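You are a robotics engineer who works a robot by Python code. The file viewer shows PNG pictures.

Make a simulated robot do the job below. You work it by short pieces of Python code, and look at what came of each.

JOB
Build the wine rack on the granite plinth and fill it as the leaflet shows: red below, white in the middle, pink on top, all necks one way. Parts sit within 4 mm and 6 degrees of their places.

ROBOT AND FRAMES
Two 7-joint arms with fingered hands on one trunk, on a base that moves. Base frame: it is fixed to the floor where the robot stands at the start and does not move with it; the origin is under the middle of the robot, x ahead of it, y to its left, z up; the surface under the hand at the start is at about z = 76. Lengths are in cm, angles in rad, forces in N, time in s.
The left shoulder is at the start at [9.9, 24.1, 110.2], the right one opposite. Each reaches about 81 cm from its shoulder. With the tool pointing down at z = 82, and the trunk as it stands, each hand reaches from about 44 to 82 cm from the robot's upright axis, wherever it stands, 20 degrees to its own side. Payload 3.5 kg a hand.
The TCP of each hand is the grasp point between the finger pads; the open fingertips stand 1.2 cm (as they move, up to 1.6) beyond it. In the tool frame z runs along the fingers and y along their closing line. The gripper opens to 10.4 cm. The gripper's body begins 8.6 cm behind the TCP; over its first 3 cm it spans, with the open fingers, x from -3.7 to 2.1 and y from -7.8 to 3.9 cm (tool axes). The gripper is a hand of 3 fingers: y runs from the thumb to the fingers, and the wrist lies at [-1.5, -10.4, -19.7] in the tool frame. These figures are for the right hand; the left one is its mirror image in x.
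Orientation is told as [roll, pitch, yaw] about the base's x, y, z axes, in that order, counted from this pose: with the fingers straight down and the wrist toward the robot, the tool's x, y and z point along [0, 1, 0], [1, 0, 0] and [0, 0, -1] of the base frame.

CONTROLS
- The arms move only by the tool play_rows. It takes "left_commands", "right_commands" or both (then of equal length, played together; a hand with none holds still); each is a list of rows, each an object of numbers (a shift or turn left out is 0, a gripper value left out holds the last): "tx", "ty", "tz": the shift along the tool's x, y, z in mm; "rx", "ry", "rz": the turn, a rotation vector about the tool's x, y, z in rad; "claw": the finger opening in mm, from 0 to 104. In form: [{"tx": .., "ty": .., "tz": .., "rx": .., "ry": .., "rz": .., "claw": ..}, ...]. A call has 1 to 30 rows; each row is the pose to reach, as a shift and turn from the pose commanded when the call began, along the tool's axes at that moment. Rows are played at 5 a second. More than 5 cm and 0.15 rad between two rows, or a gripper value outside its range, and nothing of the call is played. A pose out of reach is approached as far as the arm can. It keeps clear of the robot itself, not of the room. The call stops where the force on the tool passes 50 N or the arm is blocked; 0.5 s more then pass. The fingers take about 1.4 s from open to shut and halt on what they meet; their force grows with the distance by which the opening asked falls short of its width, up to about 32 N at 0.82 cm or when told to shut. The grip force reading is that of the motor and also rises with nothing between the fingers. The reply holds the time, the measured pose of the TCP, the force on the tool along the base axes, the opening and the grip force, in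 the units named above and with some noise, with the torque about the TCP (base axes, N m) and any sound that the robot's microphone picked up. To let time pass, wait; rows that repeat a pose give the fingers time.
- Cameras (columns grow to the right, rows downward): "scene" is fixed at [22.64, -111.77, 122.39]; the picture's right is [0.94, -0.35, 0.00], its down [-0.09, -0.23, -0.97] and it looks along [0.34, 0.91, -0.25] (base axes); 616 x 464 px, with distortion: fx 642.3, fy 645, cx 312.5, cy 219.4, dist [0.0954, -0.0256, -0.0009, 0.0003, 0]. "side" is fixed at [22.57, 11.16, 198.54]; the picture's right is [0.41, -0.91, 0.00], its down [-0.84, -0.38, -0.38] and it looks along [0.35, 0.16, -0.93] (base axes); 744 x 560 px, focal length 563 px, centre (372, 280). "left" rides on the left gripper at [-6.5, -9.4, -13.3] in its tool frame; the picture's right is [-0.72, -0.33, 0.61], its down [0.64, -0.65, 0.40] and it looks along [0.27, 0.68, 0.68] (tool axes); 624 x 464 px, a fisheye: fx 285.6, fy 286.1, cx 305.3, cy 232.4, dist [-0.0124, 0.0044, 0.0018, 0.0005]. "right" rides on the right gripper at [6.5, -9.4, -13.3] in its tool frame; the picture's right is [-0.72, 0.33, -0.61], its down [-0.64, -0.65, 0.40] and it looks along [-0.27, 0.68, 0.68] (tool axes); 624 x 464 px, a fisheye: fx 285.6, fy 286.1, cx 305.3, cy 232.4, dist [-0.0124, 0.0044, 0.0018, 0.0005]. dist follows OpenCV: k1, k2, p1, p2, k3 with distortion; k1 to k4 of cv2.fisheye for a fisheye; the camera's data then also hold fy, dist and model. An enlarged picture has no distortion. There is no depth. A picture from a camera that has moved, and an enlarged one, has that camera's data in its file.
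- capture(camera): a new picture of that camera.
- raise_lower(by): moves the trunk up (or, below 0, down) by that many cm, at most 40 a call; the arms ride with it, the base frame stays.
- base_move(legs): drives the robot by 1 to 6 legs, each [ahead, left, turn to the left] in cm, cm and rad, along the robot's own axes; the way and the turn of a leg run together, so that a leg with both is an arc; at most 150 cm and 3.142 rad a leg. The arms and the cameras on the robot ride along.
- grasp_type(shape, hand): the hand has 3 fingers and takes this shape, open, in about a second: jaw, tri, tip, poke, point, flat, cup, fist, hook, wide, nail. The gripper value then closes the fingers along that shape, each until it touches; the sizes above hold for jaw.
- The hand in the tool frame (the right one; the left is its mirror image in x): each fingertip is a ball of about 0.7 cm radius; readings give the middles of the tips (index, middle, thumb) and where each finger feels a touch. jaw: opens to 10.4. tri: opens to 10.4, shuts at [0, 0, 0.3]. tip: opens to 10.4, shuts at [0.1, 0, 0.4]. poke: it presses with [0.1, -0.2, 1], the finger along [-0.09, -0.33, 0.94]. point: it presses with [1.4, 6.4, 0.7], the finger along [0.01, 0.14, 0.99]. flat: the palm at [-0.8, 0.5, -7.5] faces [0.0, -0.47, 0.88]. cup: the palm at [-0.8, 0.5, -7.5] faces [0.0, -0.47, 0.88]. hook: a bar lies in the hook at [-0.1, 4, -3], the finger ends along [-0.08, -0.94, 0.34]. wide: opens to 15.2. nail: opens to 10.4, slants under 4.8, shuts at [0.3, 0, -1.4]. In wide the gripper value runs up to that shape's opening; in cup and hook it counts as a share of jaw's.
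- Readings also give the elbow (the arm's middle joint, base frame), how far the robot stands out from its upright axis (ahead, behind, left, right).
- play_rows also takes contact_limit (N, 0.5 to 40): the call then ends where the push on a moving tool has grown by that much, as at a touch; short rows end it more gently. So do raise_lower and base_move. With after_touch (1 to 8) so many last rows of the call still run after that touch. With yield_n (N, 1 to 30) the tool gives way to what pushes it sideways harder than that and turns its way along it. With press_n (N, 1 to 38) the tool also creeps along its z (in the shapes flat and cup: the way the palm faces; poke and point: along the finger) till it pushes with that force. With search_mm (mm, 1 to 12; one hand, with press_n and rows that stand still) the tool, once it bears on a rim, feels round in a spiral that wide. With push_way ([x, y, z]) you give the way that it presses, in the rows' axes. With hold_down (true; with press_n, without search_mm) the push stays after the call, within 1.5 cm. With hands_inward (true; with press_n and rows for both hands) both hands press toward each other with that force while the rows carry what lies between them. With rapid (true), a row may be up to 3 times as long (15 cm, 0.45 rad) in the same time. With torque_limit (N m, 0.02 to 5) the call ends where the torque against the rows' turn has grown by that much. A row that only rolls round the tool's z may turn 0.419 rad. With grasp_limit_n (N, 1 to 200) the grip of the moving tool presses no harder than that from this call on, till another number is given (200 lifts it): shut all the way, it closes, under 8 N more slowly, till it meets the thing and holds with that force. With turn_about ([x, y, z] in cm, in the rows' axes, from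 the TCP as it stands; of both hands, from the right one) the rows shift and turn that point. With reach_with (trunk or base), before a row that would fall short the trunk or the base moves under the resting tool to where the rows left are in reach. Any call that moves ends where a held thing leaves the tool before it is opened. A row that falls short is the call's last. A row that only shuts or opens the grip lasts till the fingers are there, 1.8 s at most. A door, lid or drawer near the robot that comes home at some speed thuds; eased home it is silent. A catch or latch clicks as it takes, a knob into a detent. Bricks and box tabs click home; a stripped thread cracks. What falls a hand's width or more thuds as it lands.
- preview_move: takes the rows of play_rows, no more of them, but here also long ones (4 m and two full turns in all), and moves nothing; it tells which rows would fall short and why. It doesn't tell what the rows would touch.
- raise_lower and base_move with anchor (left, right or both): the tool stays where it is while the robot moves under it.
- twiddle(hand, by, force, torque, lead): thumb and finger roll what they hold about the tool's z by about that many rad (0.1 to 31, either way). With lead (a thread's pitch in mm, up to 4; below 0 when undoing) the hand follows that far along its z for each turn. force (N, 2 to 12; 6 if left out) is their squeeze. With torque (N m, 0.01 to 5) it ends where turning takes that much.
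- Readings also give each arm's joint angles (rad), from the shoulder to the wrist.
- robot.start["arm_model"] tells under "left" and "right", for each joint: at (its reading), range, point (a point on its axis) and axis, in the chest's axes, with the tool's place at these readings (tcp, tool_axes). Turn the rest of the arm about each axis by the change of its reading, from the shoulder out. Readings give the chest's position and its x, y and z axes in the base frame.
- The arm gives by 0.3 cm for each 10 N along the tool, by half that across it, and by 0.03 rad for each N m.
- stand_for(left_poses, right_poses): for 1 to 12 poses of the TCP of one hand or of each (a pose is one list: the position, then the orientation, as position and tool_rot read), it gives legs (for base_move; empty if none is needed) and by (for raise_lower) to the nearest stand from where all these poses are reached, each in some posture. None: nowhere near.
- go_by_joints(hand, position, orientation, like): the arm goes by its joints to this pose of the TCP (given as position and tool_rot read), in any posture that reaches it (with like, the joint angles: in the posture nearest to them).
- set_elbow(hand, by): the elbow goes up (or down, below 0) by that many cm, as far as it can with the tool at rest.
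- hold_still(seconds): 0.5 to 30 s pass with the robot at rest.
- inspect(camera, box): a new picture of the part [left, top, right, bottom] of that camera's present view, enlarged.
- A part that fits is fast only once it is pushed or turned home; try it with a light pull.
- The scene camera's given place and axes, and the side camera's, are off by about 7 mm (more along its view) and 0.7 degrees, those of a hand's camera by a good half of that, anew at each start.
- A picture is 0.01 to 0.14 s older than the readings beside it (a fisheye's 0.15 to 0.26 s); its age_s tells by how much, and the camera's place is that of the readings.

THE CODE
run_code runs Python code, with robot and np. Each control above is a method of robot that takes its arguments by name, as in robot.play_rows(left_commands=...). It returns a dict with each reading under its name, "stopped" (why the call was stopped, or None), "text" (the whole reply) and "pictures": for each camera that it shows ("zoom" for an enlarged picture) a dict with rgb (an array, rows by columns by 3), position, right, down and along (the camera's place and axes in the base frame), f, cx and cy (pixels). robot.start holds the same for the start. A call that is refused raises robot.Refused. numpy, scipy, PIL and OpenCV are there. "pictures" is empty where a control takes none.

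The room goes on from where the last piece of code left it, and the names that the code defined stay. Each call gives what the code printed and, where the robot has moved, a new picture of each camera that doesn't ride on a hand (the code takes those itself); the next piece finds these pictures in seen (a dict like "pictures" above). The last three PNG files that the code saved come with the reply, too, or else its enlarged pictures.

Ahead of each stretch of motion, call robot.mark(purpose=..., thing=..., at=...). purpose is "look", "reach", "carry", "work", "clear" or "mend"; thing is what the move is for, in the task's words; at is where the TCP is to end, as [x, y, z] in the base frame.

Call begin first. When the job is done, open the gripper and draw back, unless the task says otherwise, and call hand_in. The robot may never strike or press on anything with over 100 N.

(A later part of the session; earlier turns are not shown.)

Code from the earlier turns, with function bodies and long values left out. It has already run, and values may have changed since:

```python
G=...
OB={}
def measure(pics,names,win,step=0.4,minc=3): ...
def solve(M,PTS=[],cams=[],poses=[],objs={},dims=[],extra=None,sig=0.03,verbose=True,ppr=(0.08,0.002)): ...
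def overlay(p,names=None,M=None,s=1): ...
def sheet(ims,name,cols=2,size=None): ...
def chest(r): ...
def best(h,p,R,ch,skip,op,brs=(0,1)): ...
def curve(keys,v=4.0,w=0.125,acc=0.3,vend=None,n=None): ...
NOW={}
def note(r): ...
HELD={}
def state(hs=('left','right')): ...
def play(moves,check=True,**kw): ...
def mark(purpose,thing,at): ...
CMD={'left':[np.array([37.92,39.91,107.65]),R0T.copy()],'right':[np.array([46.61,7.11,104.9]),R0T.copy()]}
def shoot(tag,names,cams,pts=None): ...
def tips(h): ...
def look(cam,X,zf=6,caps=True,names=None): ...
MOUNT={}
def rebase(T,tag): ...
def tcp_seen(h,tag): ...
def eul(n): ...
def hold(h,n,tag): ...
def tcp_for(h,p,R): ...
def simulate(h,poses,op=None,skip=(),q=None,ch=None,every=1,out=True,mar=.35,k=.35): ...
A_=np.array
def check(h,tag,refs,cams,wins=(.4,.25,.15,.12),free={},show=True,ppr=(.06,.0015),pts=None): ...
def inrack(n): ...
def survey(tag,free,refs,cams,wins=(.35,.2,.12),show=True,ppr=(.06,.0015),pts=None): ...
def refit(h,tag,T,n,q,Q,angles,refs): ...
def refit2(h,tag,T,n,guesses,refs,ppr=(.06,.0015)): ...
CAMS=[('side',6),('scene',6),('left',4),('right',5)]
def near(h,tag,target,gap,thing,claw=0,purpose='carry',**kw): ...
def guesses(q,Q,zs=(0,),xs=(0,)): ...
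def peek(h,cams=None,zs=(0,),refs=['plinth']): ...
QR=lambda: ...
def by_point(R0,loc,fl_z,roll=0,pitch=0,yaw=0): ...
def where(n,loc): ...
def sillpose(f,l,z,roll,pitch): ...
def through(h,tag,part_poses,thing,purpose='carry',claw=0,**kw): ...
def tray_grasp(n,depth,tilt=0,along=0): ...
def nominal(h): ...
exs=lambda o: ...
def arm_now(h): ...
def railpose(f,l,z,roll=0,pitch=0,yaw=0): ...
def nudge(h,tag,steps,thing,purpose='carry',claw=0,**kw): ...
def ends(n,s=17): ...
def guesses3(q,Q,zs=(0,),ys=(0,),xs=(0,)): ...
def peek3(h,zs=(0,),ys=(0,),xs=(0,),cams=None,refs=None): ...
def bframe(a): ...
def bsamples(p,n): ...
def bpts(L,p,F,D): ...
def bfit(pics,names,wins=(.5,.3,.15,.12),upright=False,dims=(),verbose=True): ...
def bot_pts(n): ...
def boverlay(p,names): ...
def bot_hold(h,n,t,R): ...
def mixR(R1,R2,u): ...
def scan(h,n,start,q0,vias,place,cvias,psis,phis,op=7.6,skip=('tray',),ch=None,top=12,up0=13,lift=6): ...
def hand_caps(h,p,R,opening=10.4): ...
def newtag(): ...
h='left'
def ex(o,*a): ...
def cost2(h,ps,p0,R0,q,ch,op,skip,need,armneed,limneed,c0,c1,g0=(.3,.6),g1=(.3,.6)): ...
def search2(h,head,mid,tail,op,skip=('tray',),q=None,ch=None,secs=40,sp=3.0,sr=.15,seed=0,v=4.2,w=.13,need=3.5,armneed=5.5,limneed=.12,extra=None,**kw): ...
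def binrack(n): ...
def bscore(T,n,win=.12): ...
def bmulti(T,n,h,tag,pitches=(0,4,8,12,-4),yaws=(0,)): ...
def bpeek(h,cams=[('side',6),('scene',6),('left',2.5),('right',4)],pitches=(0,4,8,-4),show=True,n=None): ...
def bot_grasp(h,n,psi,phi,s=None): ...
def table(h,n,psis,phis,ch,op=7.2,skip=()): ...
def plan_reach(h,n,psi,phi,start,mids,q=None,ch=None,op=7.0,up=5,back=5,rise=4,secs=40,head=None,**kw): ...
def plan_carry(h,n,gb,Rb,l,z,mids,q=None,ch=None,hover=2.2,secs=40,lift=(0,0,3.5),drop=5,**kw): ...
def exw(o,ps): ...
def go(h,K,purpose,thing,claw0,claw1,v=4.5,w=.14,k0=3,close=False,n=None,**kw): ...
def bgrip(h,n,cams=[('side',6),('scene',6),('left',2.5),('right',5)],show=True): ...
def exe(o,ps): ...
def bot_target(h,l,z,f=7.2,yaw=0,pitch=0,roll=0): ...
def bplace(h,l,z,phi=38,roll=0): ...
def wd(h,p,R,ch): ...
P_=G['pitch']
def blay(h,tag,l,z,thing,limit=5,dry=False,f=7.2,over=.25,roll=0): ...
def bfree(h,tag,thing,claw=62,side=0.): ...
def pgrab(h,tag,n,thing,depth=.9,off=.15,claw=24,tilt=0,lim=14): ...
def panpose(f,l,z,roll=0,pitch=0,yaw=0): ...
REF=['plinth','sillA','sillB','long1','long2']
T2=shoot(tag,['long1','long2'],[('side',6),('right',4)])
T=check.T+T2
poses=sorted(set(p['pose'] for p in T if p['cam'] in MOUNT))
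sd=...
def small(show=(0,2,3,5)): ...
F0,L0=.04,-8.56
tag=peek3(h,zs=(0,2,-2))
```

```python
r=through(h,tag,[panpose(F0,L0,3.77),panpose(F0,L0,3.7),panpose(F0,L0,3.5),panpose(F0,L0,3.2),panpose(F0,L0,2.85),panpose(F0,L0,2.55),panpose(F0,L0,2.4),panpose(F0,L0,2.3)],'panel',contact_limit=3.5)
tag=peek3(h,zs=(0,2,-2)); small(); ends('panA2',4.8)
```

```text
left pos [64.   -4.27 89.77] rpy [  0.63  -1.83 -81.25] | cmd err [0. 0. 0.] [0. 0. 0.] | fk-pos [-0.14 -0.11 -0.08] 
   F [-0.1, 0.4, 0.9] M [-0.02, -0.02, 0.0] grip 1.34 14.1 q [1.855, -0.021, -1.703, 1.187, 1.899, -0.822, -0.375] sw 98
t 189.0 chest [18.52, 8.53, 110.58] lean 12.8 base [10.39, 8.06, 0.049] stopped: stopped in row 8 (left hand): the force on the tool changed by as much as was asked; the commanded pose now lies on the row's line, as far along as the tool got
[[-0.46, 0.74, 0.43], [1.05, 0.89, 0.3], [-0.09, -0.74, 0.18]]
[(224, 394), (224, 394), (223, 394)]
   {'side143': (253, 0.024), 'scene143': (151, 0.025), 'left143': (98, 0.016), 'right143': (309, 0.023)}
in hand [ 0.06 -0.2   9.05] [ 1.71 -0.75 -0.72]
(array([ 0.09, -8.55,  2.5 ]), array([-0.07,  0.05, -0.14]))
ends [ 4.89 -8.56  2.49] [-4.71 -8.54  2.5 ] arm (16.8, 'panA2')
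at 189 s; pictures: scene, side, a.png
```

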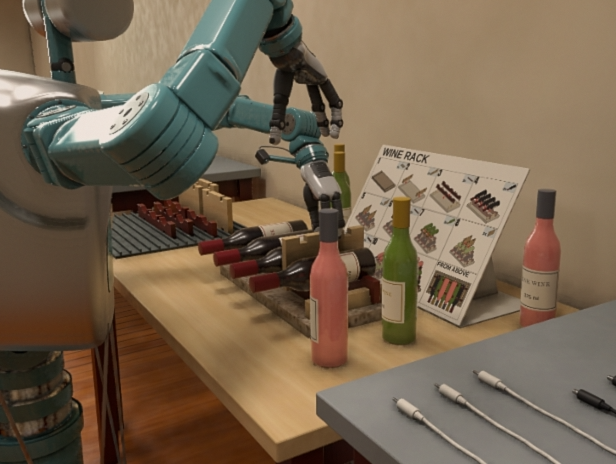

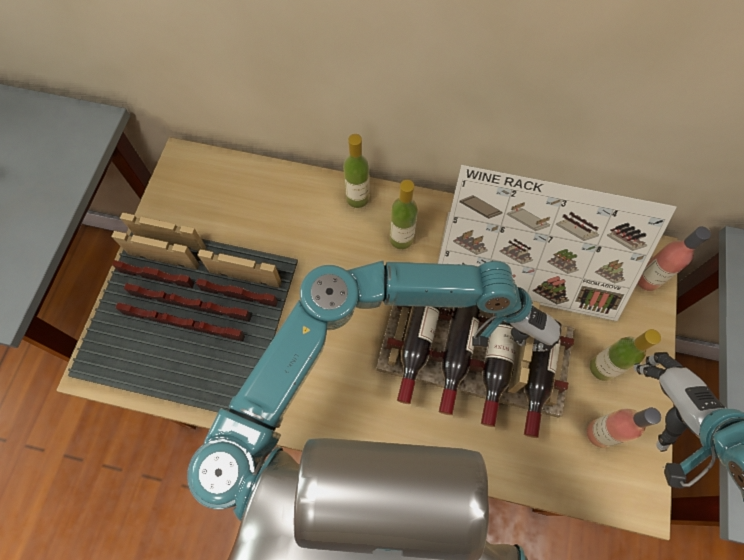

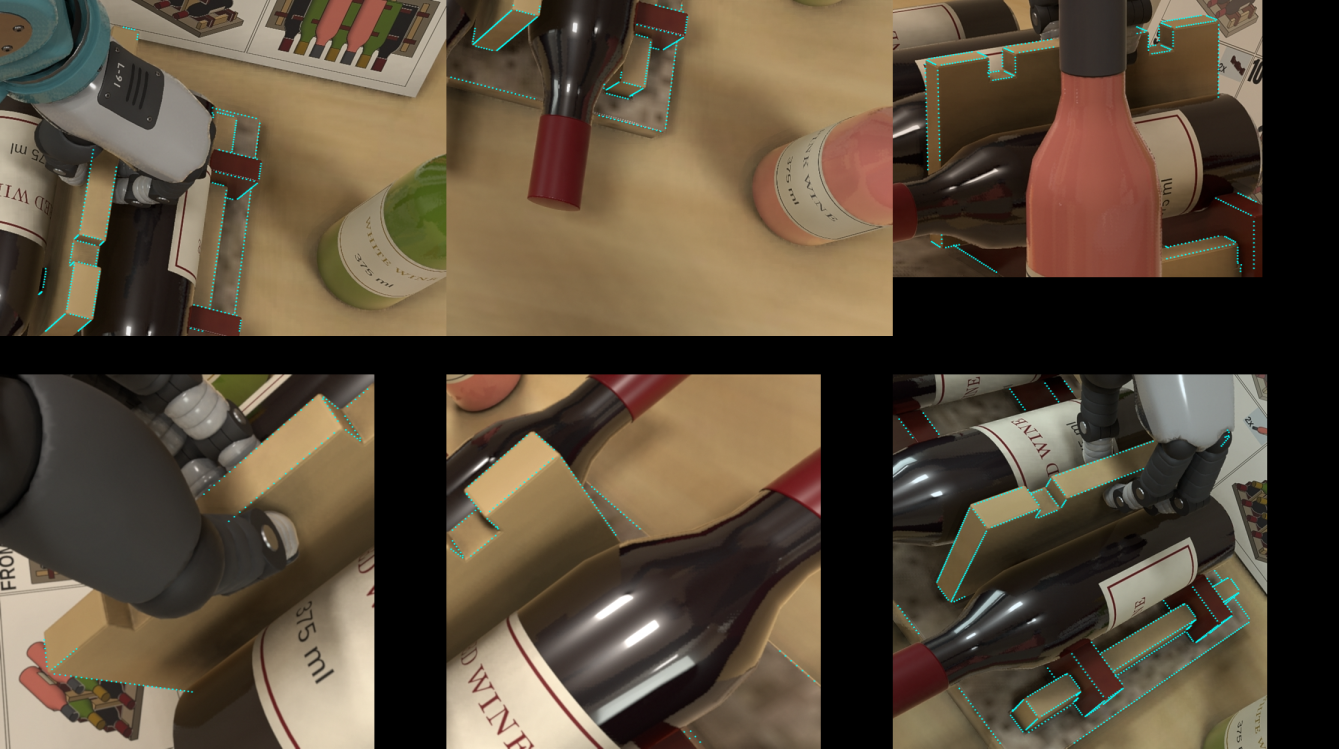

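```python
def pfree(h,tag,thing,claw=26,refs=None):
    CMD[h]=list(tcp_seen(h,tag)); n=HELD.pop(h)[0]; mark('clear',thing,CMD[h][0])
    r=play({h:([tuple(CMD[h])],claw)},check=False); state([h]); print(r.get(h+'_touch'),r[h+'_fingertips'])
    tag=newtag(); survey(tag,{n:range(6)},refs or REF,CAMS,show=False); print(n,inrack(n)); CMD[h]=list(tcp_seen(h,tag)); small(); return tag
tag=pfree(h,tag,'panel')
t,R=CMD[h]; gp,Rg=tray_grasp('panB2',.9,6); pre=gp+[0,0,3.0]+Rg[:,1]*.15
mid=[(A_([64,12,99.]),mixR(R,Rg,.2)),(A_([63,40,101.]),mixR(R,Rg,.6)),(A_([59,68,99.]),mixR(R,Rg,.95))]
K=search2(h,[(t,R),(t+[0,0,5],R)],mid,[(pre+[0,0,4],Rg),(pre,Rg)],2.6,secs=50,limneed=.15,v=4.7,w=.14,extra=exw)
ps=curve(K,v=4.7,w=.14); q1=simulate(h,ps,2.5,skip=()); print(simulate.W)
print(best(h,gp,Rg,chest(NOW),('panB2','tray'),2.4),best(h,*tray_grasp('panB2',.9,0),chest(NOW),('panB2','tray'),2.4))
```

```text
left pos [63.99 -4.27 89.74] rpy [  0.63  -1.83 -81.36] | cmd err [-0.03  0.    0.08] [-0.06  0.07 -0.14] | fk-pos [-0.11 -0.16 -0.03] 
   F [0.0, 0.0, -0.3] M [-0.02, 0.01, -0.03] grip 2.66 0.1 q [1.855, -0.021, -1.703, 1.187, 1.899, -0.82, -0.375] sw 98
t 190.3 chest [18.52, 8.52, 110.58] lean 12.8 base [10.39, 8.06, 0.049] stopped: None
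None [[-0.61, 2.0, 0.43], [1.1, 1.9, 0.44], [-0.07, -1.98, 0.23]]
   {'side144': (246, 0.022), 'scene144': (146, 0.025), 'left144': (97, 0.016), 'right144': (313, 0.024)}
[('left144', array([ 0.08,  0.03, -0.03]), array([ 0.03, -0.  ,  0.04])), ('right144', array([ 0.03, -0.07, -0.06]), array([-0.07, -0.03,  0.01]))]
panA2 (array([ 0.09, -8.55,  2.49]), array([-0.05,  0.01, -0.15]))
cost 11.1 -> 9.3 in 65 rounds {'hand': 0.5, 'held': 99, 'arm': 16.5, 'body': 7.8} {'hand': 1.3, 'held': 99, 'arm': 17.5, 'body': 22.6}
   via [ 66.9  -0.3 102.7] [  1.  -2. -81.]
   via [ 72.1  40.1 101.9] [ -1.  -2. -42.]
   via [64.2 62.6 99.7] [ -1.  -4. -14.]
1 [64.  -4.3 90.5] sw 98 [ 1.87 -0.02 -1.69  1.18  1.91 -0.84 -0.38] (17.6, 'panA2') (0.4, 'panA2') 
2 [64.2 -4.  92.7] sw 98 [ 1.9  -0.01 -1.67  1.18  1.93 -0.87 -0.38] (19.6, 'panA2') (1.4, 'panA2') 
3 [64.8 -2.6 95.8] sw 97 [ 1.95  0.02 -1.64  1.18  1.96 -0.93 -0.38] (22.7, 'leaflet') (4.3, 'panA2') 
4 [65.9  0.6 98.7] sw 97 [ 2.    0.1  -1.61  1.22  1.99 -0.97 -0.37] (23.2, 'leaflet') (7.4, 'panA2') 
5 [ 66.9   4.7 100.4] sw 97 [ 2.03  0.21 -1.61  1.28  2.   -1.   -0.36] (22.0, 'g2') (10.4, 'panA2') 
6 [ 67.7   9.1 101.2] sw 96 [ 2.05  0.33 -1.61  1.34  1.99 -1.01 -0.33] (20.9, 'g2') (12.7, 'r3') 
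7 [ 68.4  13.5 101.7] sw 95 [ 2.06  0.44 -1.62  1.39  1.99 -1.02 -0.32] (20.3, 'g2') (13.3, 'r4') 
8 [ 69.   18.1 102. ] sw 94 [ 2.07  0.55 -1.63  1.43  1.99 -1.03 -0.31] (20.3, 'g2') (13.5, 'r4') 
9 [ 69.5  22.6 102. ] sw 93 [ 2.08  0.65 -1.64  1.46  1.98 -1.04 -0.31] (21.0, 'g2') (10.8, 'g2') 
10 [ 69.8  27.1 102. ] sw 92 [ 2.09  0.74 -1.65  1.47  1.97 -1.05 -0.31] (22.2, 'g2') (8.1, 'g2') 
11 [ 70.   31.7 101.9] sw 91 [ 2.09  0.83 -1.66  1.47  1.96 -1.06 -0.32] (24.1, 'g2') (6.7, 'g2') 
12 [ 69.9  36.2 101.7] sw 90 [ 2.1   0.92 -1.67  1.46  1.96 -1.08 -0.33] (25.5, 'g1') (7.8, 'g2') 
13 [ 69.7  40.8 101.5] sw 89 [ 2.1   1.   -1.68  1.45  1.94 -1.09 -0.34] (26.8, 'g1') (10.9, 'g2') 
14 [ 69.1  45.3 101.2] sw 88 [ 2.11  1.08 -1.69  1.44  1.93 -1.09 -0.34] (27.3, 'mid1') (12.5, 'g1') 
15 [ 68.2  49.7 100.8] sw 86 [ 2.12  1.16 -1.7   1.42  1.9  -1.1  -0.34] (27.2, 'mid1') (13.9, 'g1') 
16 [ 67.   54.1 100.2] sw 85 [ 2.12  1.23 -1.71  1.41  1.87 -1.1  -0.34] (27.2, 'mid1') (14.2, 'panA1') 
17 [65.6 58.4 99.4] sw 85 [ 2.13  1.3  -1.72  1.39  1.84 -1.09 -0.33] (27.2, 'panA1') (13.2, 'panA1') 
18 [64.1 62.5 98.4] sw 84 [ 2.13  1.37 -1.73  1.37  1.79 -1.08 -0.32] (26.5, 'panB1') (12.0, 'panA1') 
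19 [62.5 66.6 97.2] sw 84 [ 2.12  1.42 -1.74  1.33  1.75 -1.07 -0.31] (25.5, 'panB1') (10.4, 'panB2') 
20 [61.  70.7 95.7] sw 85 [ 2.11  1.45 -1.76  1.28  1.71 -1.04 -0.3 ] (24.3, 'panB1') (8.1, 'panB2') 
21 [59.6 74.3 93.9] sw 87 [ 2.08  1.47 -1.78  1.22  1.68 -1.   -0.29] (22.9, 'panB1') (6.4, 'panB2') 
22 [58.5 77.  92.2] sw 89 [ 2.05  1.48 -1.8   1.17  1.67 -0.95 -0.29] (21.3, 'panB1') (4.6, 'panB2') 
23 [57.9 78.6 90.4] sw 92 [ 2.02  1.48 -1.83  1.13  1.68 -0.9  -0.29] (19.8, 'panB1') (3.0, 'panB2') 
24 [57.6 79.2 89. ] sw 94 [ 1.99  1.47 -1.85  1.11  1.7  -0.86 -0.3 ] (18.5, 'panB1') (1.8, 'panB2') 
25 [57.6 79.3 88.4] sw 95 [ 1.97  1.47 -1.85  1.1   1.71 -0.84 -0.3 ] (17.9, 'panB1') (1.2, 'panB2') 
{'arm': (17.6, 'panA2'), 'hand': (0.4, 'panA2'), 'held': (99, ''), 'short': 0, 'lim': 0.38, 'sw': 96, 'n': 25}
(0.1, np.float64(52.50553877813836), {0: [(-15, 105)], 1: [(0, 105)]}) (0.1, np.float64(54.0190003103746), {0: [(-15, 110)], 1: [(-5, 110)]})
at 190 s; pictures: scene, side, a.png
```

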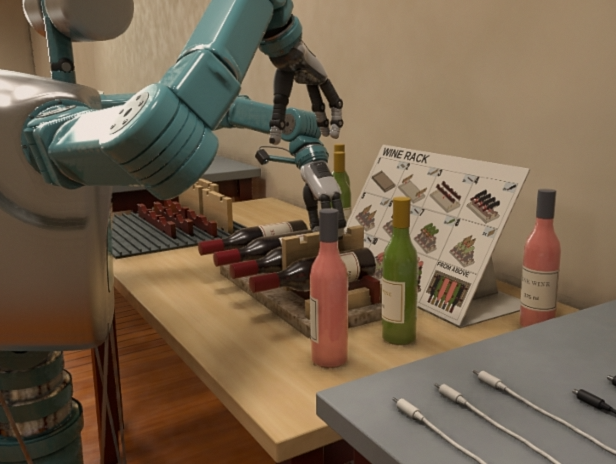

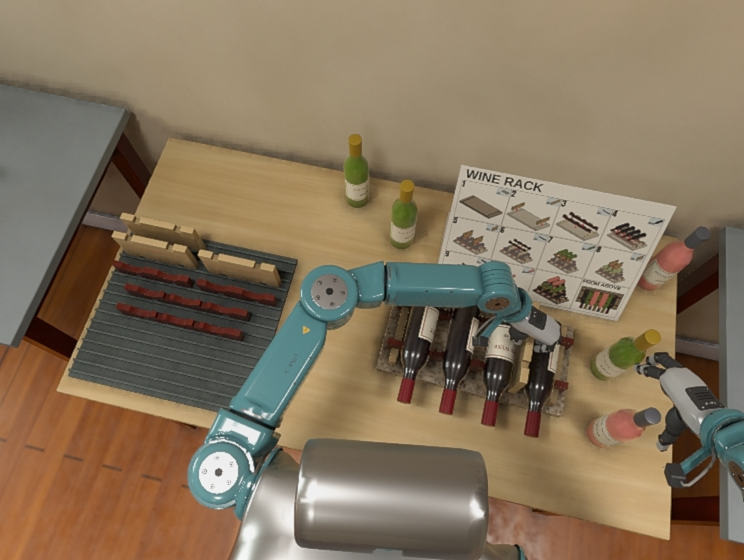

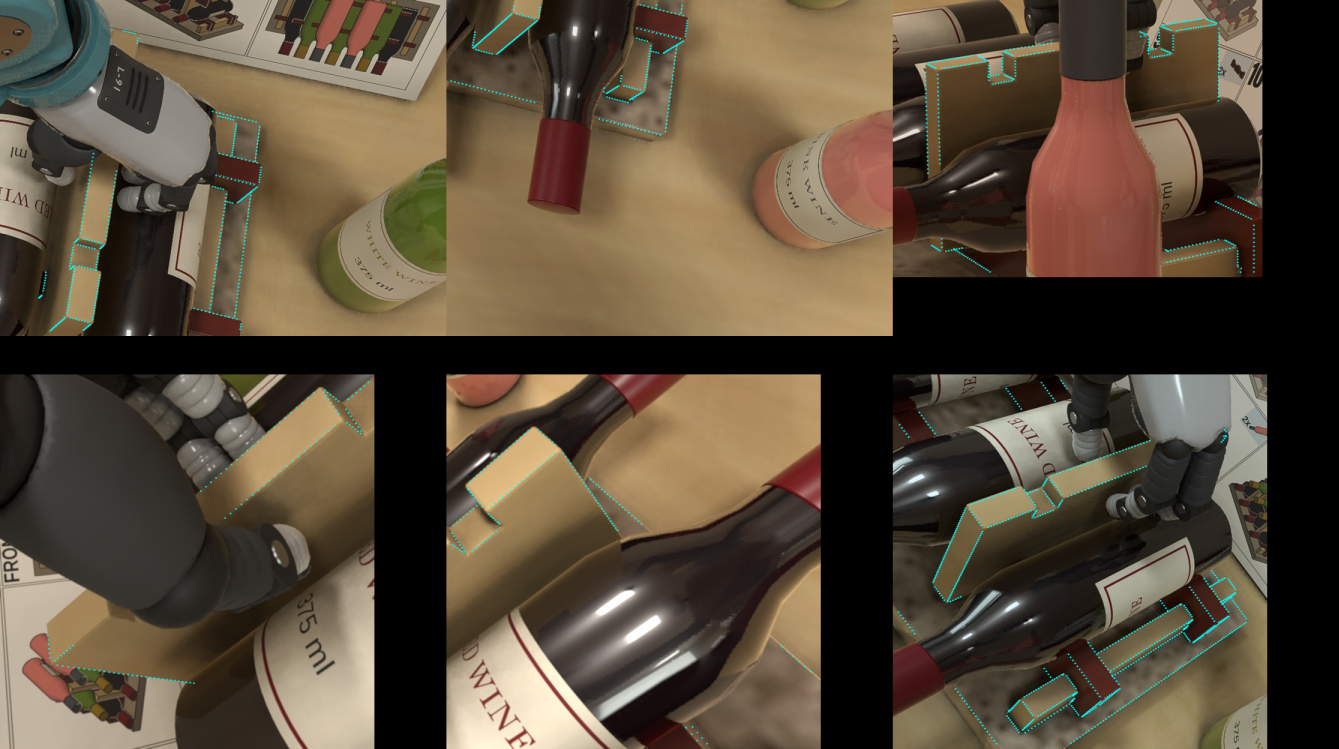

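```python
REF=['plinth','sillA','sillB','long1','long2','panA2']
r=go(h,K,'reach','panel',26,24,v=4.7,k0=4)
tag=newtag(); survey(tag,{n:[0,1,3,5] for n in ('panB2','panB1')},['panA1','shortA','shortB','mid2'],[('side',6),('scene',6),('left',3)],show=False); small()
for n in ('panB2','panB1'): print(n,OB[n]['p'],eul(n))
t,R=tcp_seen(h,tag); print(t,(t-OB['panB2']['p'])@OB['panB2']['R'])
```

```text
left pos [57.21 79.16 88.83] rpy [ 6.36 -0.06 11.29] | cmd err [-0.41 -0.12  0.39] [0.36 0.01 0.16] | fk-pos [-0.2  -0.03  0.07] 
   F [0.8, -0.4, 0.5] M [-0.03, -0.01, 0.04] grip 2.47 0.0 q [1.888, 1.503, -1.731, 1.154, 1.651, -0.857, -0.262] sw 93
t 195.7 chest [18.52, 8.52, 110.6] lean 12.8 base [10.39, 8.06, 0.049] stopped: None
None [[-0.6, 1.91, 0.43], [1.1, 1.9, 0.44], [-0.02, -1.96, 0.33]]
   {'side145': (478, 0.019), 'scene145': (310, 0.022), 'left145': (817, 0.023)}
[('left145', array([ 0.06,  0.07, -0.02]), array([-0.01, -0.07,  0.05]))]
panB2 [57.48 79.24 76.6 ] [  0.07  -0.   101.24]
panB1 [52.83 78.32 76.6 ] [  0.26  -0.   101.38]
[57.16 79.21 88.85] [ 0.02  0.33 12.25]
at 196 s; pictures: scene, side, a.png
```

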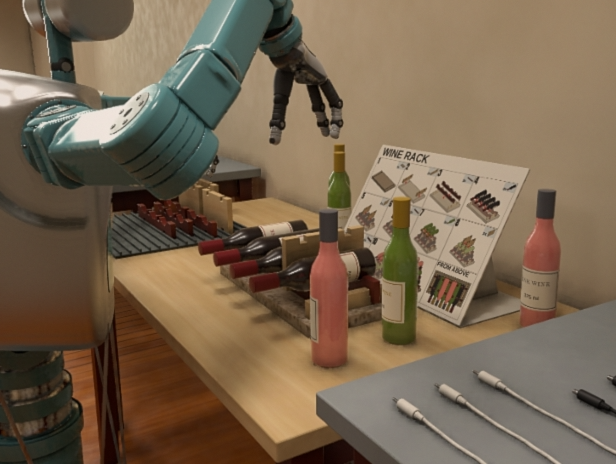

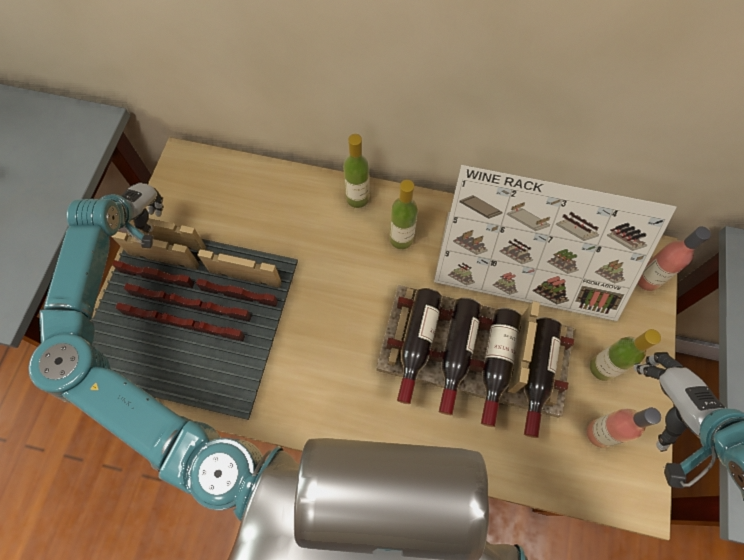

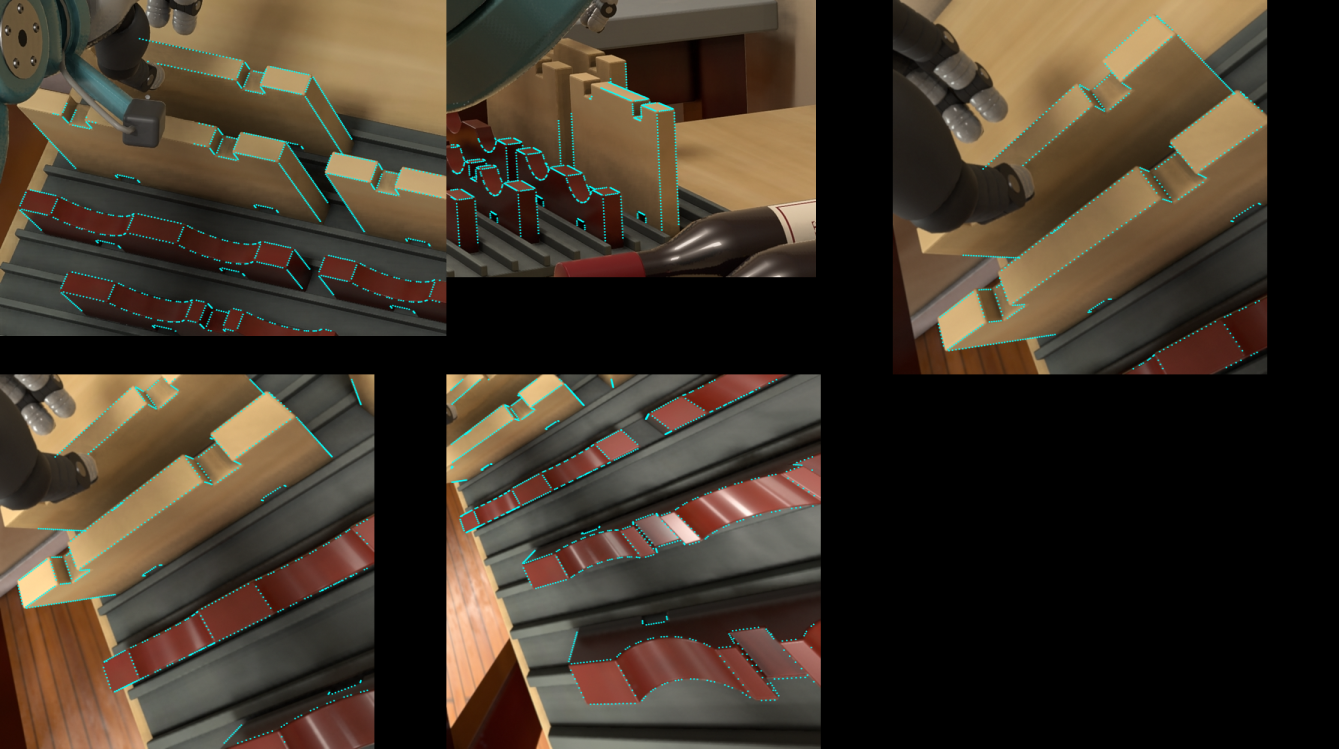

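```python
r=pgrab(h,tag,'panB2','panel',off=.2,tilt=6)
tag=newtag(); survey(tag,{'panB2':range(6),'panB1':[0,1,3,5]},['panA1','shortA','shortB','mid2'],[('side',6),('scene',6),('left',3)],show=False); small()
for n in ('panB2','panB1'): print(n,OB[n]['p'],eul(n))
hold(h,'panB2',tag); CMD[h]=list(tcp_seen(h,tag)); nominal(h); print(HELD[h][1])
t,R=CMD[h]; hov,tR=tcp_for(h,*panpose(.04,P_-.04,8.6))
mid=[(A_([62,70,99.]),mixR(R,tR,.05)),(A_([66,44,103.]),mixR(R,tR,.5)),(A_([63,20,103.]),mixR(R,tR,.95))]
K=search2(h,[(t,R),(t+[0.1,0,5.5],R)],mid,[(hov+[0,0,5],tR),(hov,tR)],1.5,skip=(),secs=50,limneed=.15,v=4.2,w=.125,extra=exe,need=3.0)
ps=curve(K,v=4.2,w=.125); q1=simulate(h,ps,1.5,skip=()); print(simulate.W)
```

```text
left pos [57.54 79.15 85.52] rpy [ 6.02  0.23 11.4 ] | cmd err [ 0.01 -0.11  0.08] [-0.03  0.23  0.16] | fk-pos [-0.15 -0.09  0.02] 
   F [1.1, 0.2, 0.1] M [0.02, 0.02, 0.01] grip 1.63 12.2 q [1.801, 1.47, -1.761, 1.11, 1.73, -0.761, -0.297] sw 99
t 198.1 chest [18.52, 8.52, 110.6] lean 12.8 base [10.39, 8.06, 0.049] stopped: None
[None, [1.12, 0.22, 0.36], [0.03, -1.15, 0.32]] [[-0.67, 1.45, 0.44], [1.07, 0.96, 0.35], [0.03, -1.91, 0.36]]
   {'side146': (423, 0.021), 'scene146': (308, 0.022), 'left146': (1220, 0.025)}
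[('left146', array([ 0.  ,  0.12, -0.09]), array([ 0.07, -0.06,  0.07]))]
panB2 [57.47 79.2  76.67] [ -2.58   0.17 101.04]
panB1 [52.83 78.3  76.6 ] [  0.2  -0.  101.4]
in hand [-0.97 -0.01  8.73] [-2.7  -6.24  0.19]
[-0.97  0.    8.72]
cost 7.8 -> 7.5 in 55 rounds {'hand': 0.5, 'held': -0.6, 'arm': 14.7, 'body': 22.5} {'hand': 7.3, 'held': 1.6, 'arm': 22.0, 'body': 15.0}
   via [64.8 62.4 97.8] [ -2.  -5. -12.]
   via [ 67.7  40.9 102.2] [  7.  -7. -44.]
   via [ 64.9  19.8 103.5] [  9.  -5. -72.]
1 [57.5 79.2 86.2] sw 98 [ 1.82  1.47 -1.75  1.11  1.72 -0.78 -0.3 ] (15.8, 'panB1') (0.8, 'panB1') (0.1, 'tray') 
2 [57.8 78.6 88.1] sw 94 [ 1.86  1.48 -1.73  1.13  1.69 -0.84 -0.29] (17.5, 'panB1') (2.3, 'panB1') (1.9, 'tray') 
3 [58.6 76.7 90.4] sw 91 [ 1.9   1.48 -1.7   1.18  1.67 -0.9  -0.28] (19.6, 'panB1') (4.0, 'panB1') (3.5, 'panA1') 
4 [59.9 73.6 92.6] sw 88 [ 1.94  1.48 -1.67  1.25  1.67 -0.96 -0.28] (21.5, 'panB1') (6.1, 'panB1') (3.5, 'panA1') 
5 [61.1 70.1 94.3] sw 86 [ 1.97  1.47 -1.64  1.32  1.69 -1.   -0.28] (22.8, 'panB1') (7.9, 'panB1') (3.5, 'panA1') 
6 [62.4 66.5 95.7] sw 84 [ 1.98  1.45 -1.63  1.38  1.72 -1.02 -0.28] (23.9, 'panB1') (9.4, 'panA1') (3.8, 'panA1') 
7 [63.5 62.8 96.9] sw 84 [ 2.    1.42 -1.62  1.44  1.74 -1.03 -0.29] (24.8, 'panB1') (10.7, 'panA1') (4.3, 'panA1') 
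8 [64.6 59.  98. ] sw 83 [ 2.01  1.39 -1.6   1.49  1.76 -1.03 -0.29] (25.7, 'panA1') (11.8, 'panA1') (4.8, 'panA1') 
9 [65.4 55.2 99. ] sw 83 [ 2.01  1.35 -1.59  1.54  1.78 -1.03 -0.29] (26.5, 'panA1') (12.7, 'panA1') (6.2, 'panA1') 
10 [66.  51.3 99.9] sw 83 [ 2.02  1.3  -1.58  1.6   1.79 -1.03 -0.29] (26.5, 'mid1') (13.5, 'panA1') (8.0, 'panA1') 
11 [ 66.5  47.3 100.7] sw 83 [ 2.03  1.25 -1.58  1.64  1.79 -1.03 -0.29] (26.5, 'mid1') (14.5, 'panA1') (10.1, 'panA1') 
12 [ 66.7  43.3 101.3] sw 84 [ 2.04  1.19 -1.57  1.68  1.8  -1.03 -0.29] (26.5, 'mid1') (15.1, 'g2') (11.9, 'g1') 
13 [ 66.8  39.3 101.9] sw 85 [ 2.04  1.13 -1.56  1.72  1.8  -1.02 -0.29] (26.6, 'mid1') (12.6, 'g2') (10.8, 'g1') 
14 [ 66.6  35.3 102.3] sw 85 [ 2.05  1.06 -1.55  1.74  1.81 -1.02 -0.29] (26.7, 'mid1') (11.1, 'g2') (9.7, 'g2') 
15 [ 66.2  31.2 102.6] sw 86 [ 2.05  0.98 -1.55  1.76  1.82 -1.02 -0.3 ] (27.0, 'mid1') (11.1, 'g2') (6.8, 'g2') 
16 [ 65.7  27.2 102.7] sw 87 [ 2.05  0.9  -1.54  1.76  1.83 -1.02 -0.3 ] (25.9, 'g2') (12.4, 'g2') (5.6, 'g2') 
17 [ 64.9  23.2 102.6] sw 89 [ 2.05  0.81 -1.54  1.76  1.85 -1.02 -0.3 ] (24.8, 'g2') (14.5, 'g2') (6.8, 'g2') 
18 [ 63.9  19.3 102.2] sw 90 [ 2.04  0.71 -1.54  1.75  1.86 -1.02 -0.31] (24.2, 'g2') (13.7, 'r4') (5.9, 'r4') 
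19 [ 62.7  15.8 101.2] sw 91 [ 2.03  0.62 -1.55  1.74  1.86 -1.02 -0.3 ] (23.6, 'g2') (12.6, 'r4') (5.1, 'r4') 
20 [61.8 13.6 99.4] sw 92 [ 2.01  0.57 -1.56  1.74  1.84 -1.   -0.3 ] (22.9, 'g2') (11.0, 'r4') (4.0, 'r4') 
21 [61.4 12.7 97.4] sw 93 [ 1.98  0.54 -1.58  1.75  1.81 -0.97 -0.29] (21.8, 'g2') (9.2, 'r3') (2.8, 'r4') 
22 [61.3 12.5 96.1] sw 93 [ 1.96  0.54 -1.6   1.76  1.79 -0.95 -0.29] (21.0, 'g2') (7.8, 'r3') (1.9, 'r4') 
23 [61.3 12.5 95.5] sw 94 [ 1.95  0.54 -1.61  1.77  1.78 -0.94 -0.29] (20.7, 'g2') (7.3, 'r3') (1.6, 'r4') 
{'arm': (15.8, 'panB1'), 'hand': (0.8, 'panB1'), 'held': (0.1, 'tray'), 'short': 0, 'lim': 0.75, 'sw': 94, 'n': 23}
at 198 s; pictures: scene, side, a.png
```

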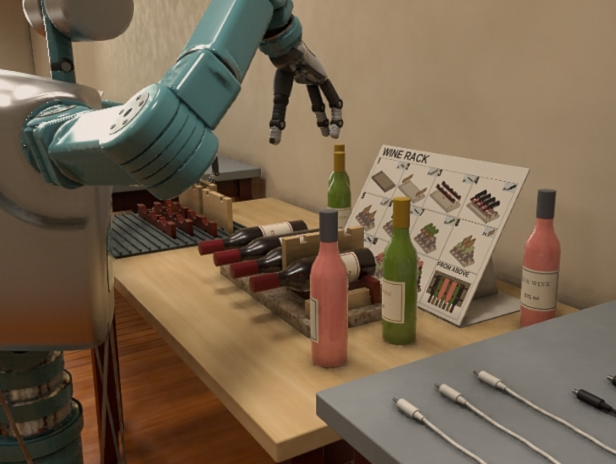

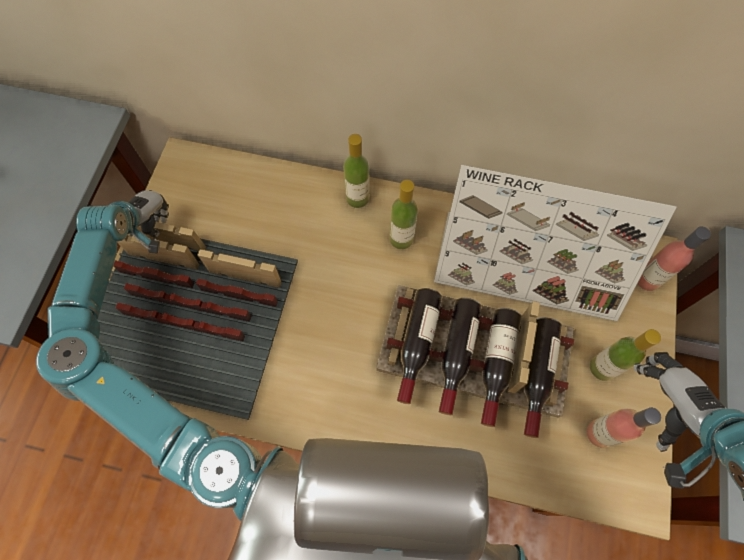

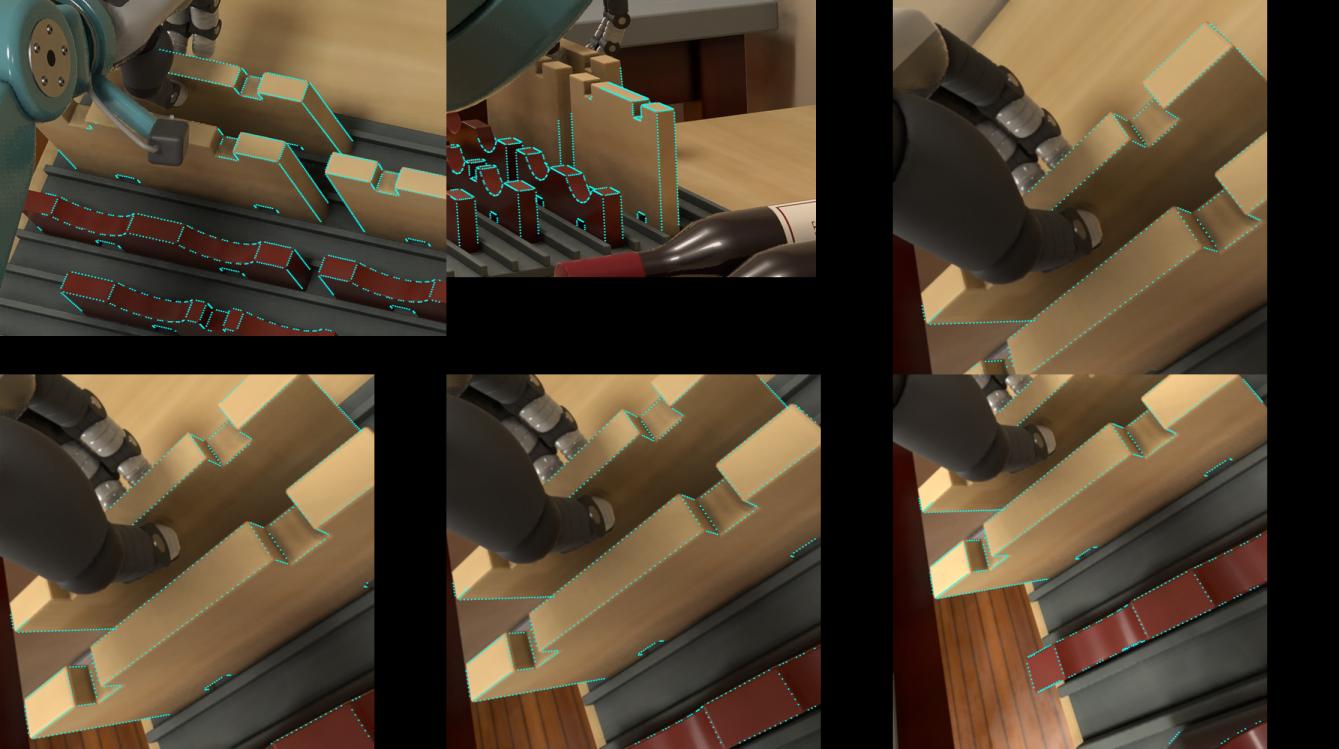

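```python
r=robot.capture(camera='left'); print({k:v for k,v in r.items() if k.startswith('left_') or k=='clock'})
p=look('left',t+[0,0,-.3],4); p2=look('side',t,6)
sheet([p['rgb'],p2['rgb']],'a.png',2)
```

```text
{}
at 198 s; pictures: a.png
```

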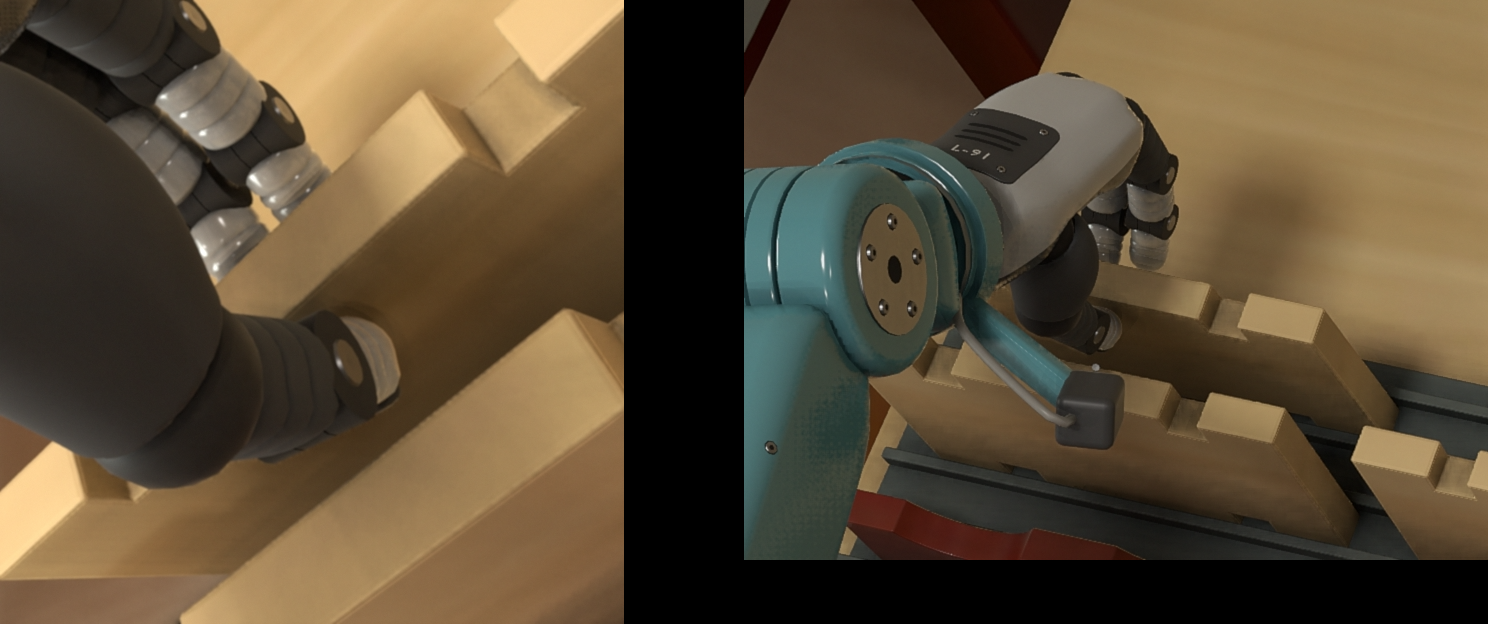

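```python
r=robot.hold_still(seconds=.5); note(r); print({k:v for k,v in r.items() if k.startswith('left_') or k=='clock'})
```

```text
{'clock': 198.6, 'left_position': [57.53, 79.16, 85.5], 'left_tool_rot': [0.105, 0.004, 0.199], 'left_contact_force': [0.0, 1.0, 0.2], 'left_mean force': [0.21, -0.09, 0.08], 'left_moment': [0.0, -0.02, -0.03], 'left_grip_width': 1.32, 'left_grip_force': 13.7, 'left_shape': 'jaw', 'left_fingertips': [[-0.6, 1.21, 0.37], [1.08, 1.12, 0.37], [-0.02, -1.31, 0.22]], 'left_touch': [[-0.56, 0.72, 0.28], [1.16, 0.68, 0.38], [0.0, -0.8, 0.17]], 'left_joint angles': [1.799, 1.47, -1.761, 1.11, 1.73, -0.759, -0.297], 'left_elbow': [23.3, 62.73, 109.35]}
at 199 s; pictures: scene, side
```

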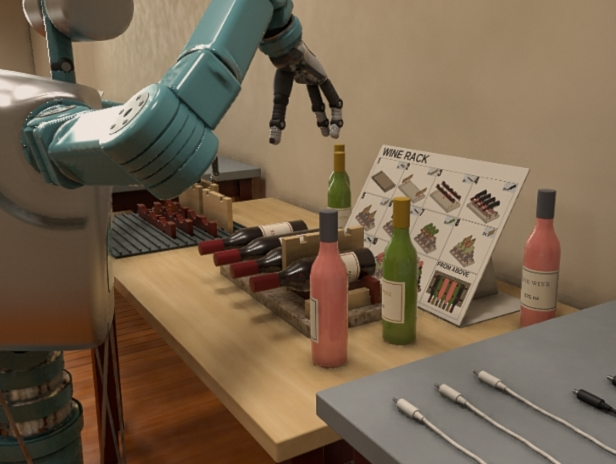

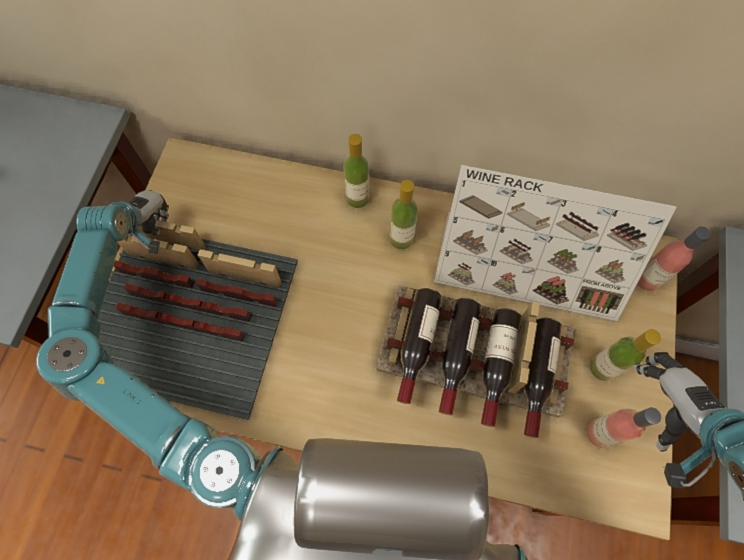

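```python
r=go(h,K,'carry','panel',0,0,v=4.2,w=.125)
tag=peek3(h,xs=(-3,0,3)); small(); ends('panB2',4.8)
```

```text
left pos [61.08 12.31 95.77] rpy [  6.47  -0.29 -80.39] | cmd err [-0.23 -0.14  0.28] [-0.24 -0.28 -0.03] | fk-pos [-0.05  0.11  0.1 ] 
   F [-0.9, -0.4, -1.7] M [-0.04, 0.01, -0.01] grip 1.42 13.9 q [1.962, 0.545, -1.604, 1.782, 1.777, -0.935, -0.278] sw 94
t 203.6 chest [18.55, 8.64, 110.52] lean 12.9 base [10.39, 8.06, 0.049] stopped: None
[[-0.63, 0.69, 0.13], [1.05, 0.6, 0.38], [0.12, -0.78, 0.22]] [[-0.49, 1.11, 0.21], [1.08, 1.12, 0.37], [0.08, -1.41, 0.21]]
[(259, 483), (319, 581), (323, 579)]
   {'side147': (375, 0.023), 'scene147': (224, 0.031), 'left147': (444, 0.027), 'right147': (240, 0.033)}
in hand [-0.79 -0.08  8.82] [ 0.13 -5.36 -3.16]
(array([0.08, 8.51, 8.83]), array([-0.41, -1.11,  3.05]))
ends [4.87 8.76 8.93] [-4.71  8.25  8.74] arm (16.8, 'panB2')
at 204 s; pictures: scene, side, a.png
```

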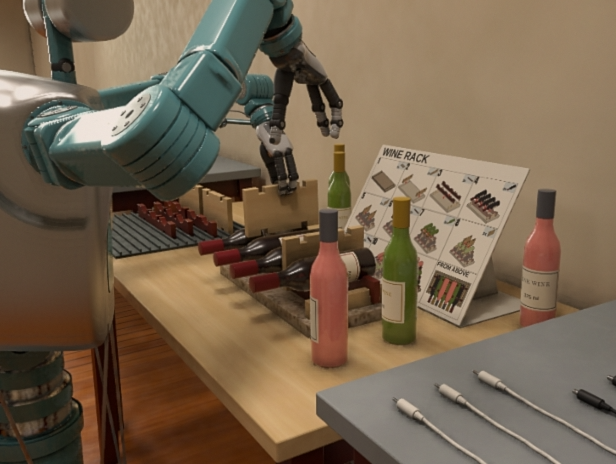

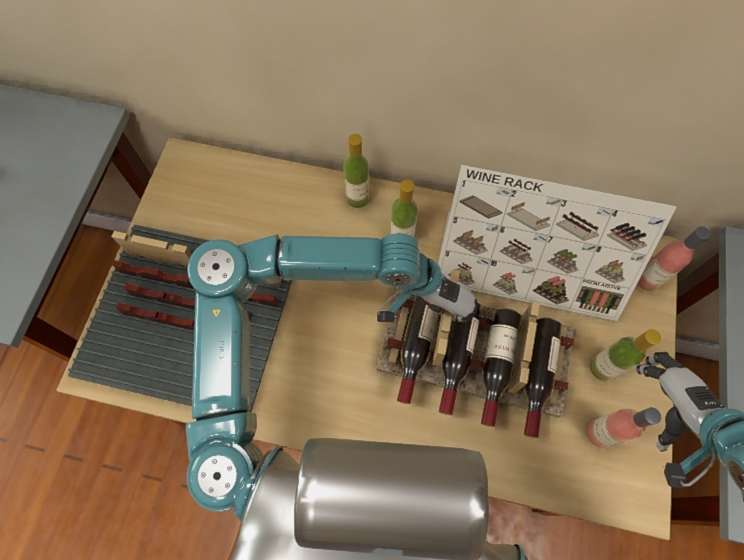

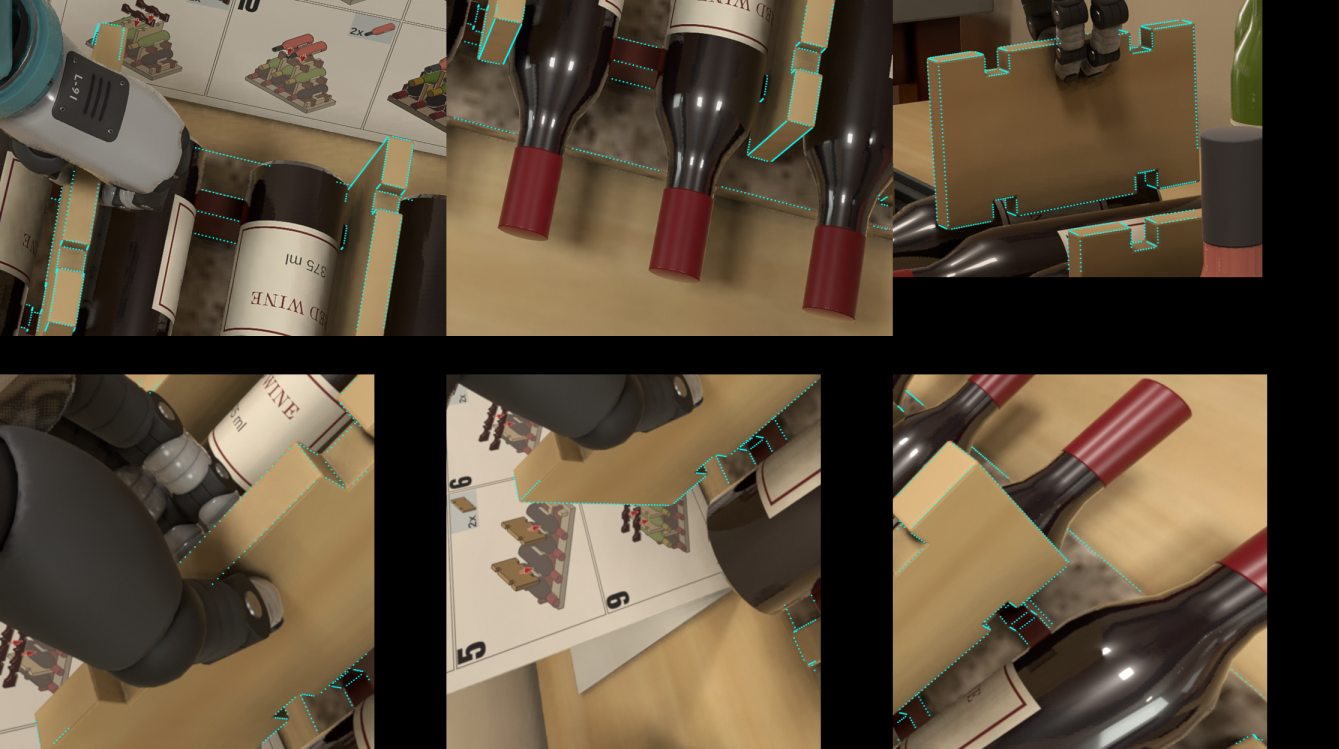

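```python
F0,L0=.03,8.47
r=through(h,tag,[panpose(F0,L0,8.55,-.2,-.5,1.5),panpose(F0,L0,7.9),panpose(F0,L0,7.0),panpose(F0,L0,6.1),panpose(F0,L0,5.5),panpose(F0,L0,5.15)],'panel',contact_limit=3)
tag=peek3(h,zs=(0,2,-2)); small(); ends('panB2',4.8)
```

```text
left pos [61.28 12.28 92.09] rpy [  5.33  -0.06 -83.48] | cmd err [ 0.02 -0.08 -0.03] [-0.08  0.03  0.03] | fk-pos [-0.04  0.08  0.14] 
   F [0.1, 0.6, -1.4] M [0.02, -0.02, -0.03] grip 1.43 14.0 q [1.892, 0.531, -1.632, 1.744, 1.787, -0.904, -0.382] sw 94
t 205.6 chest [18.57, 8.64, 110.48] lean 12.9 base [10.39, 8.06, 0.049] stopped: None
[[-0.57, 0.72, 0.19], [1.06, 0.56, 0.4], [0.14, -0.82, 0.17]]
[(363, 469), (364, 470), (364, 469)]
   {'side148': (378, 0.021), 'scene148': (179, 0.023), 'left148': (336, 0.026), 'right148': (180, 0.032)}
in hand [-0.77 -0.04  8.83] [-0.04 -5.32 -2.31]
(array([0.11, 8.38, 5.17]), array([-0.19, -0.12, -0.87]))
ends [4.91 8.31 5.18] [-4.69  8.46  5.16] arm (16.8, 'panB2')
at 206 s; pictures: scene, side, a.png
```

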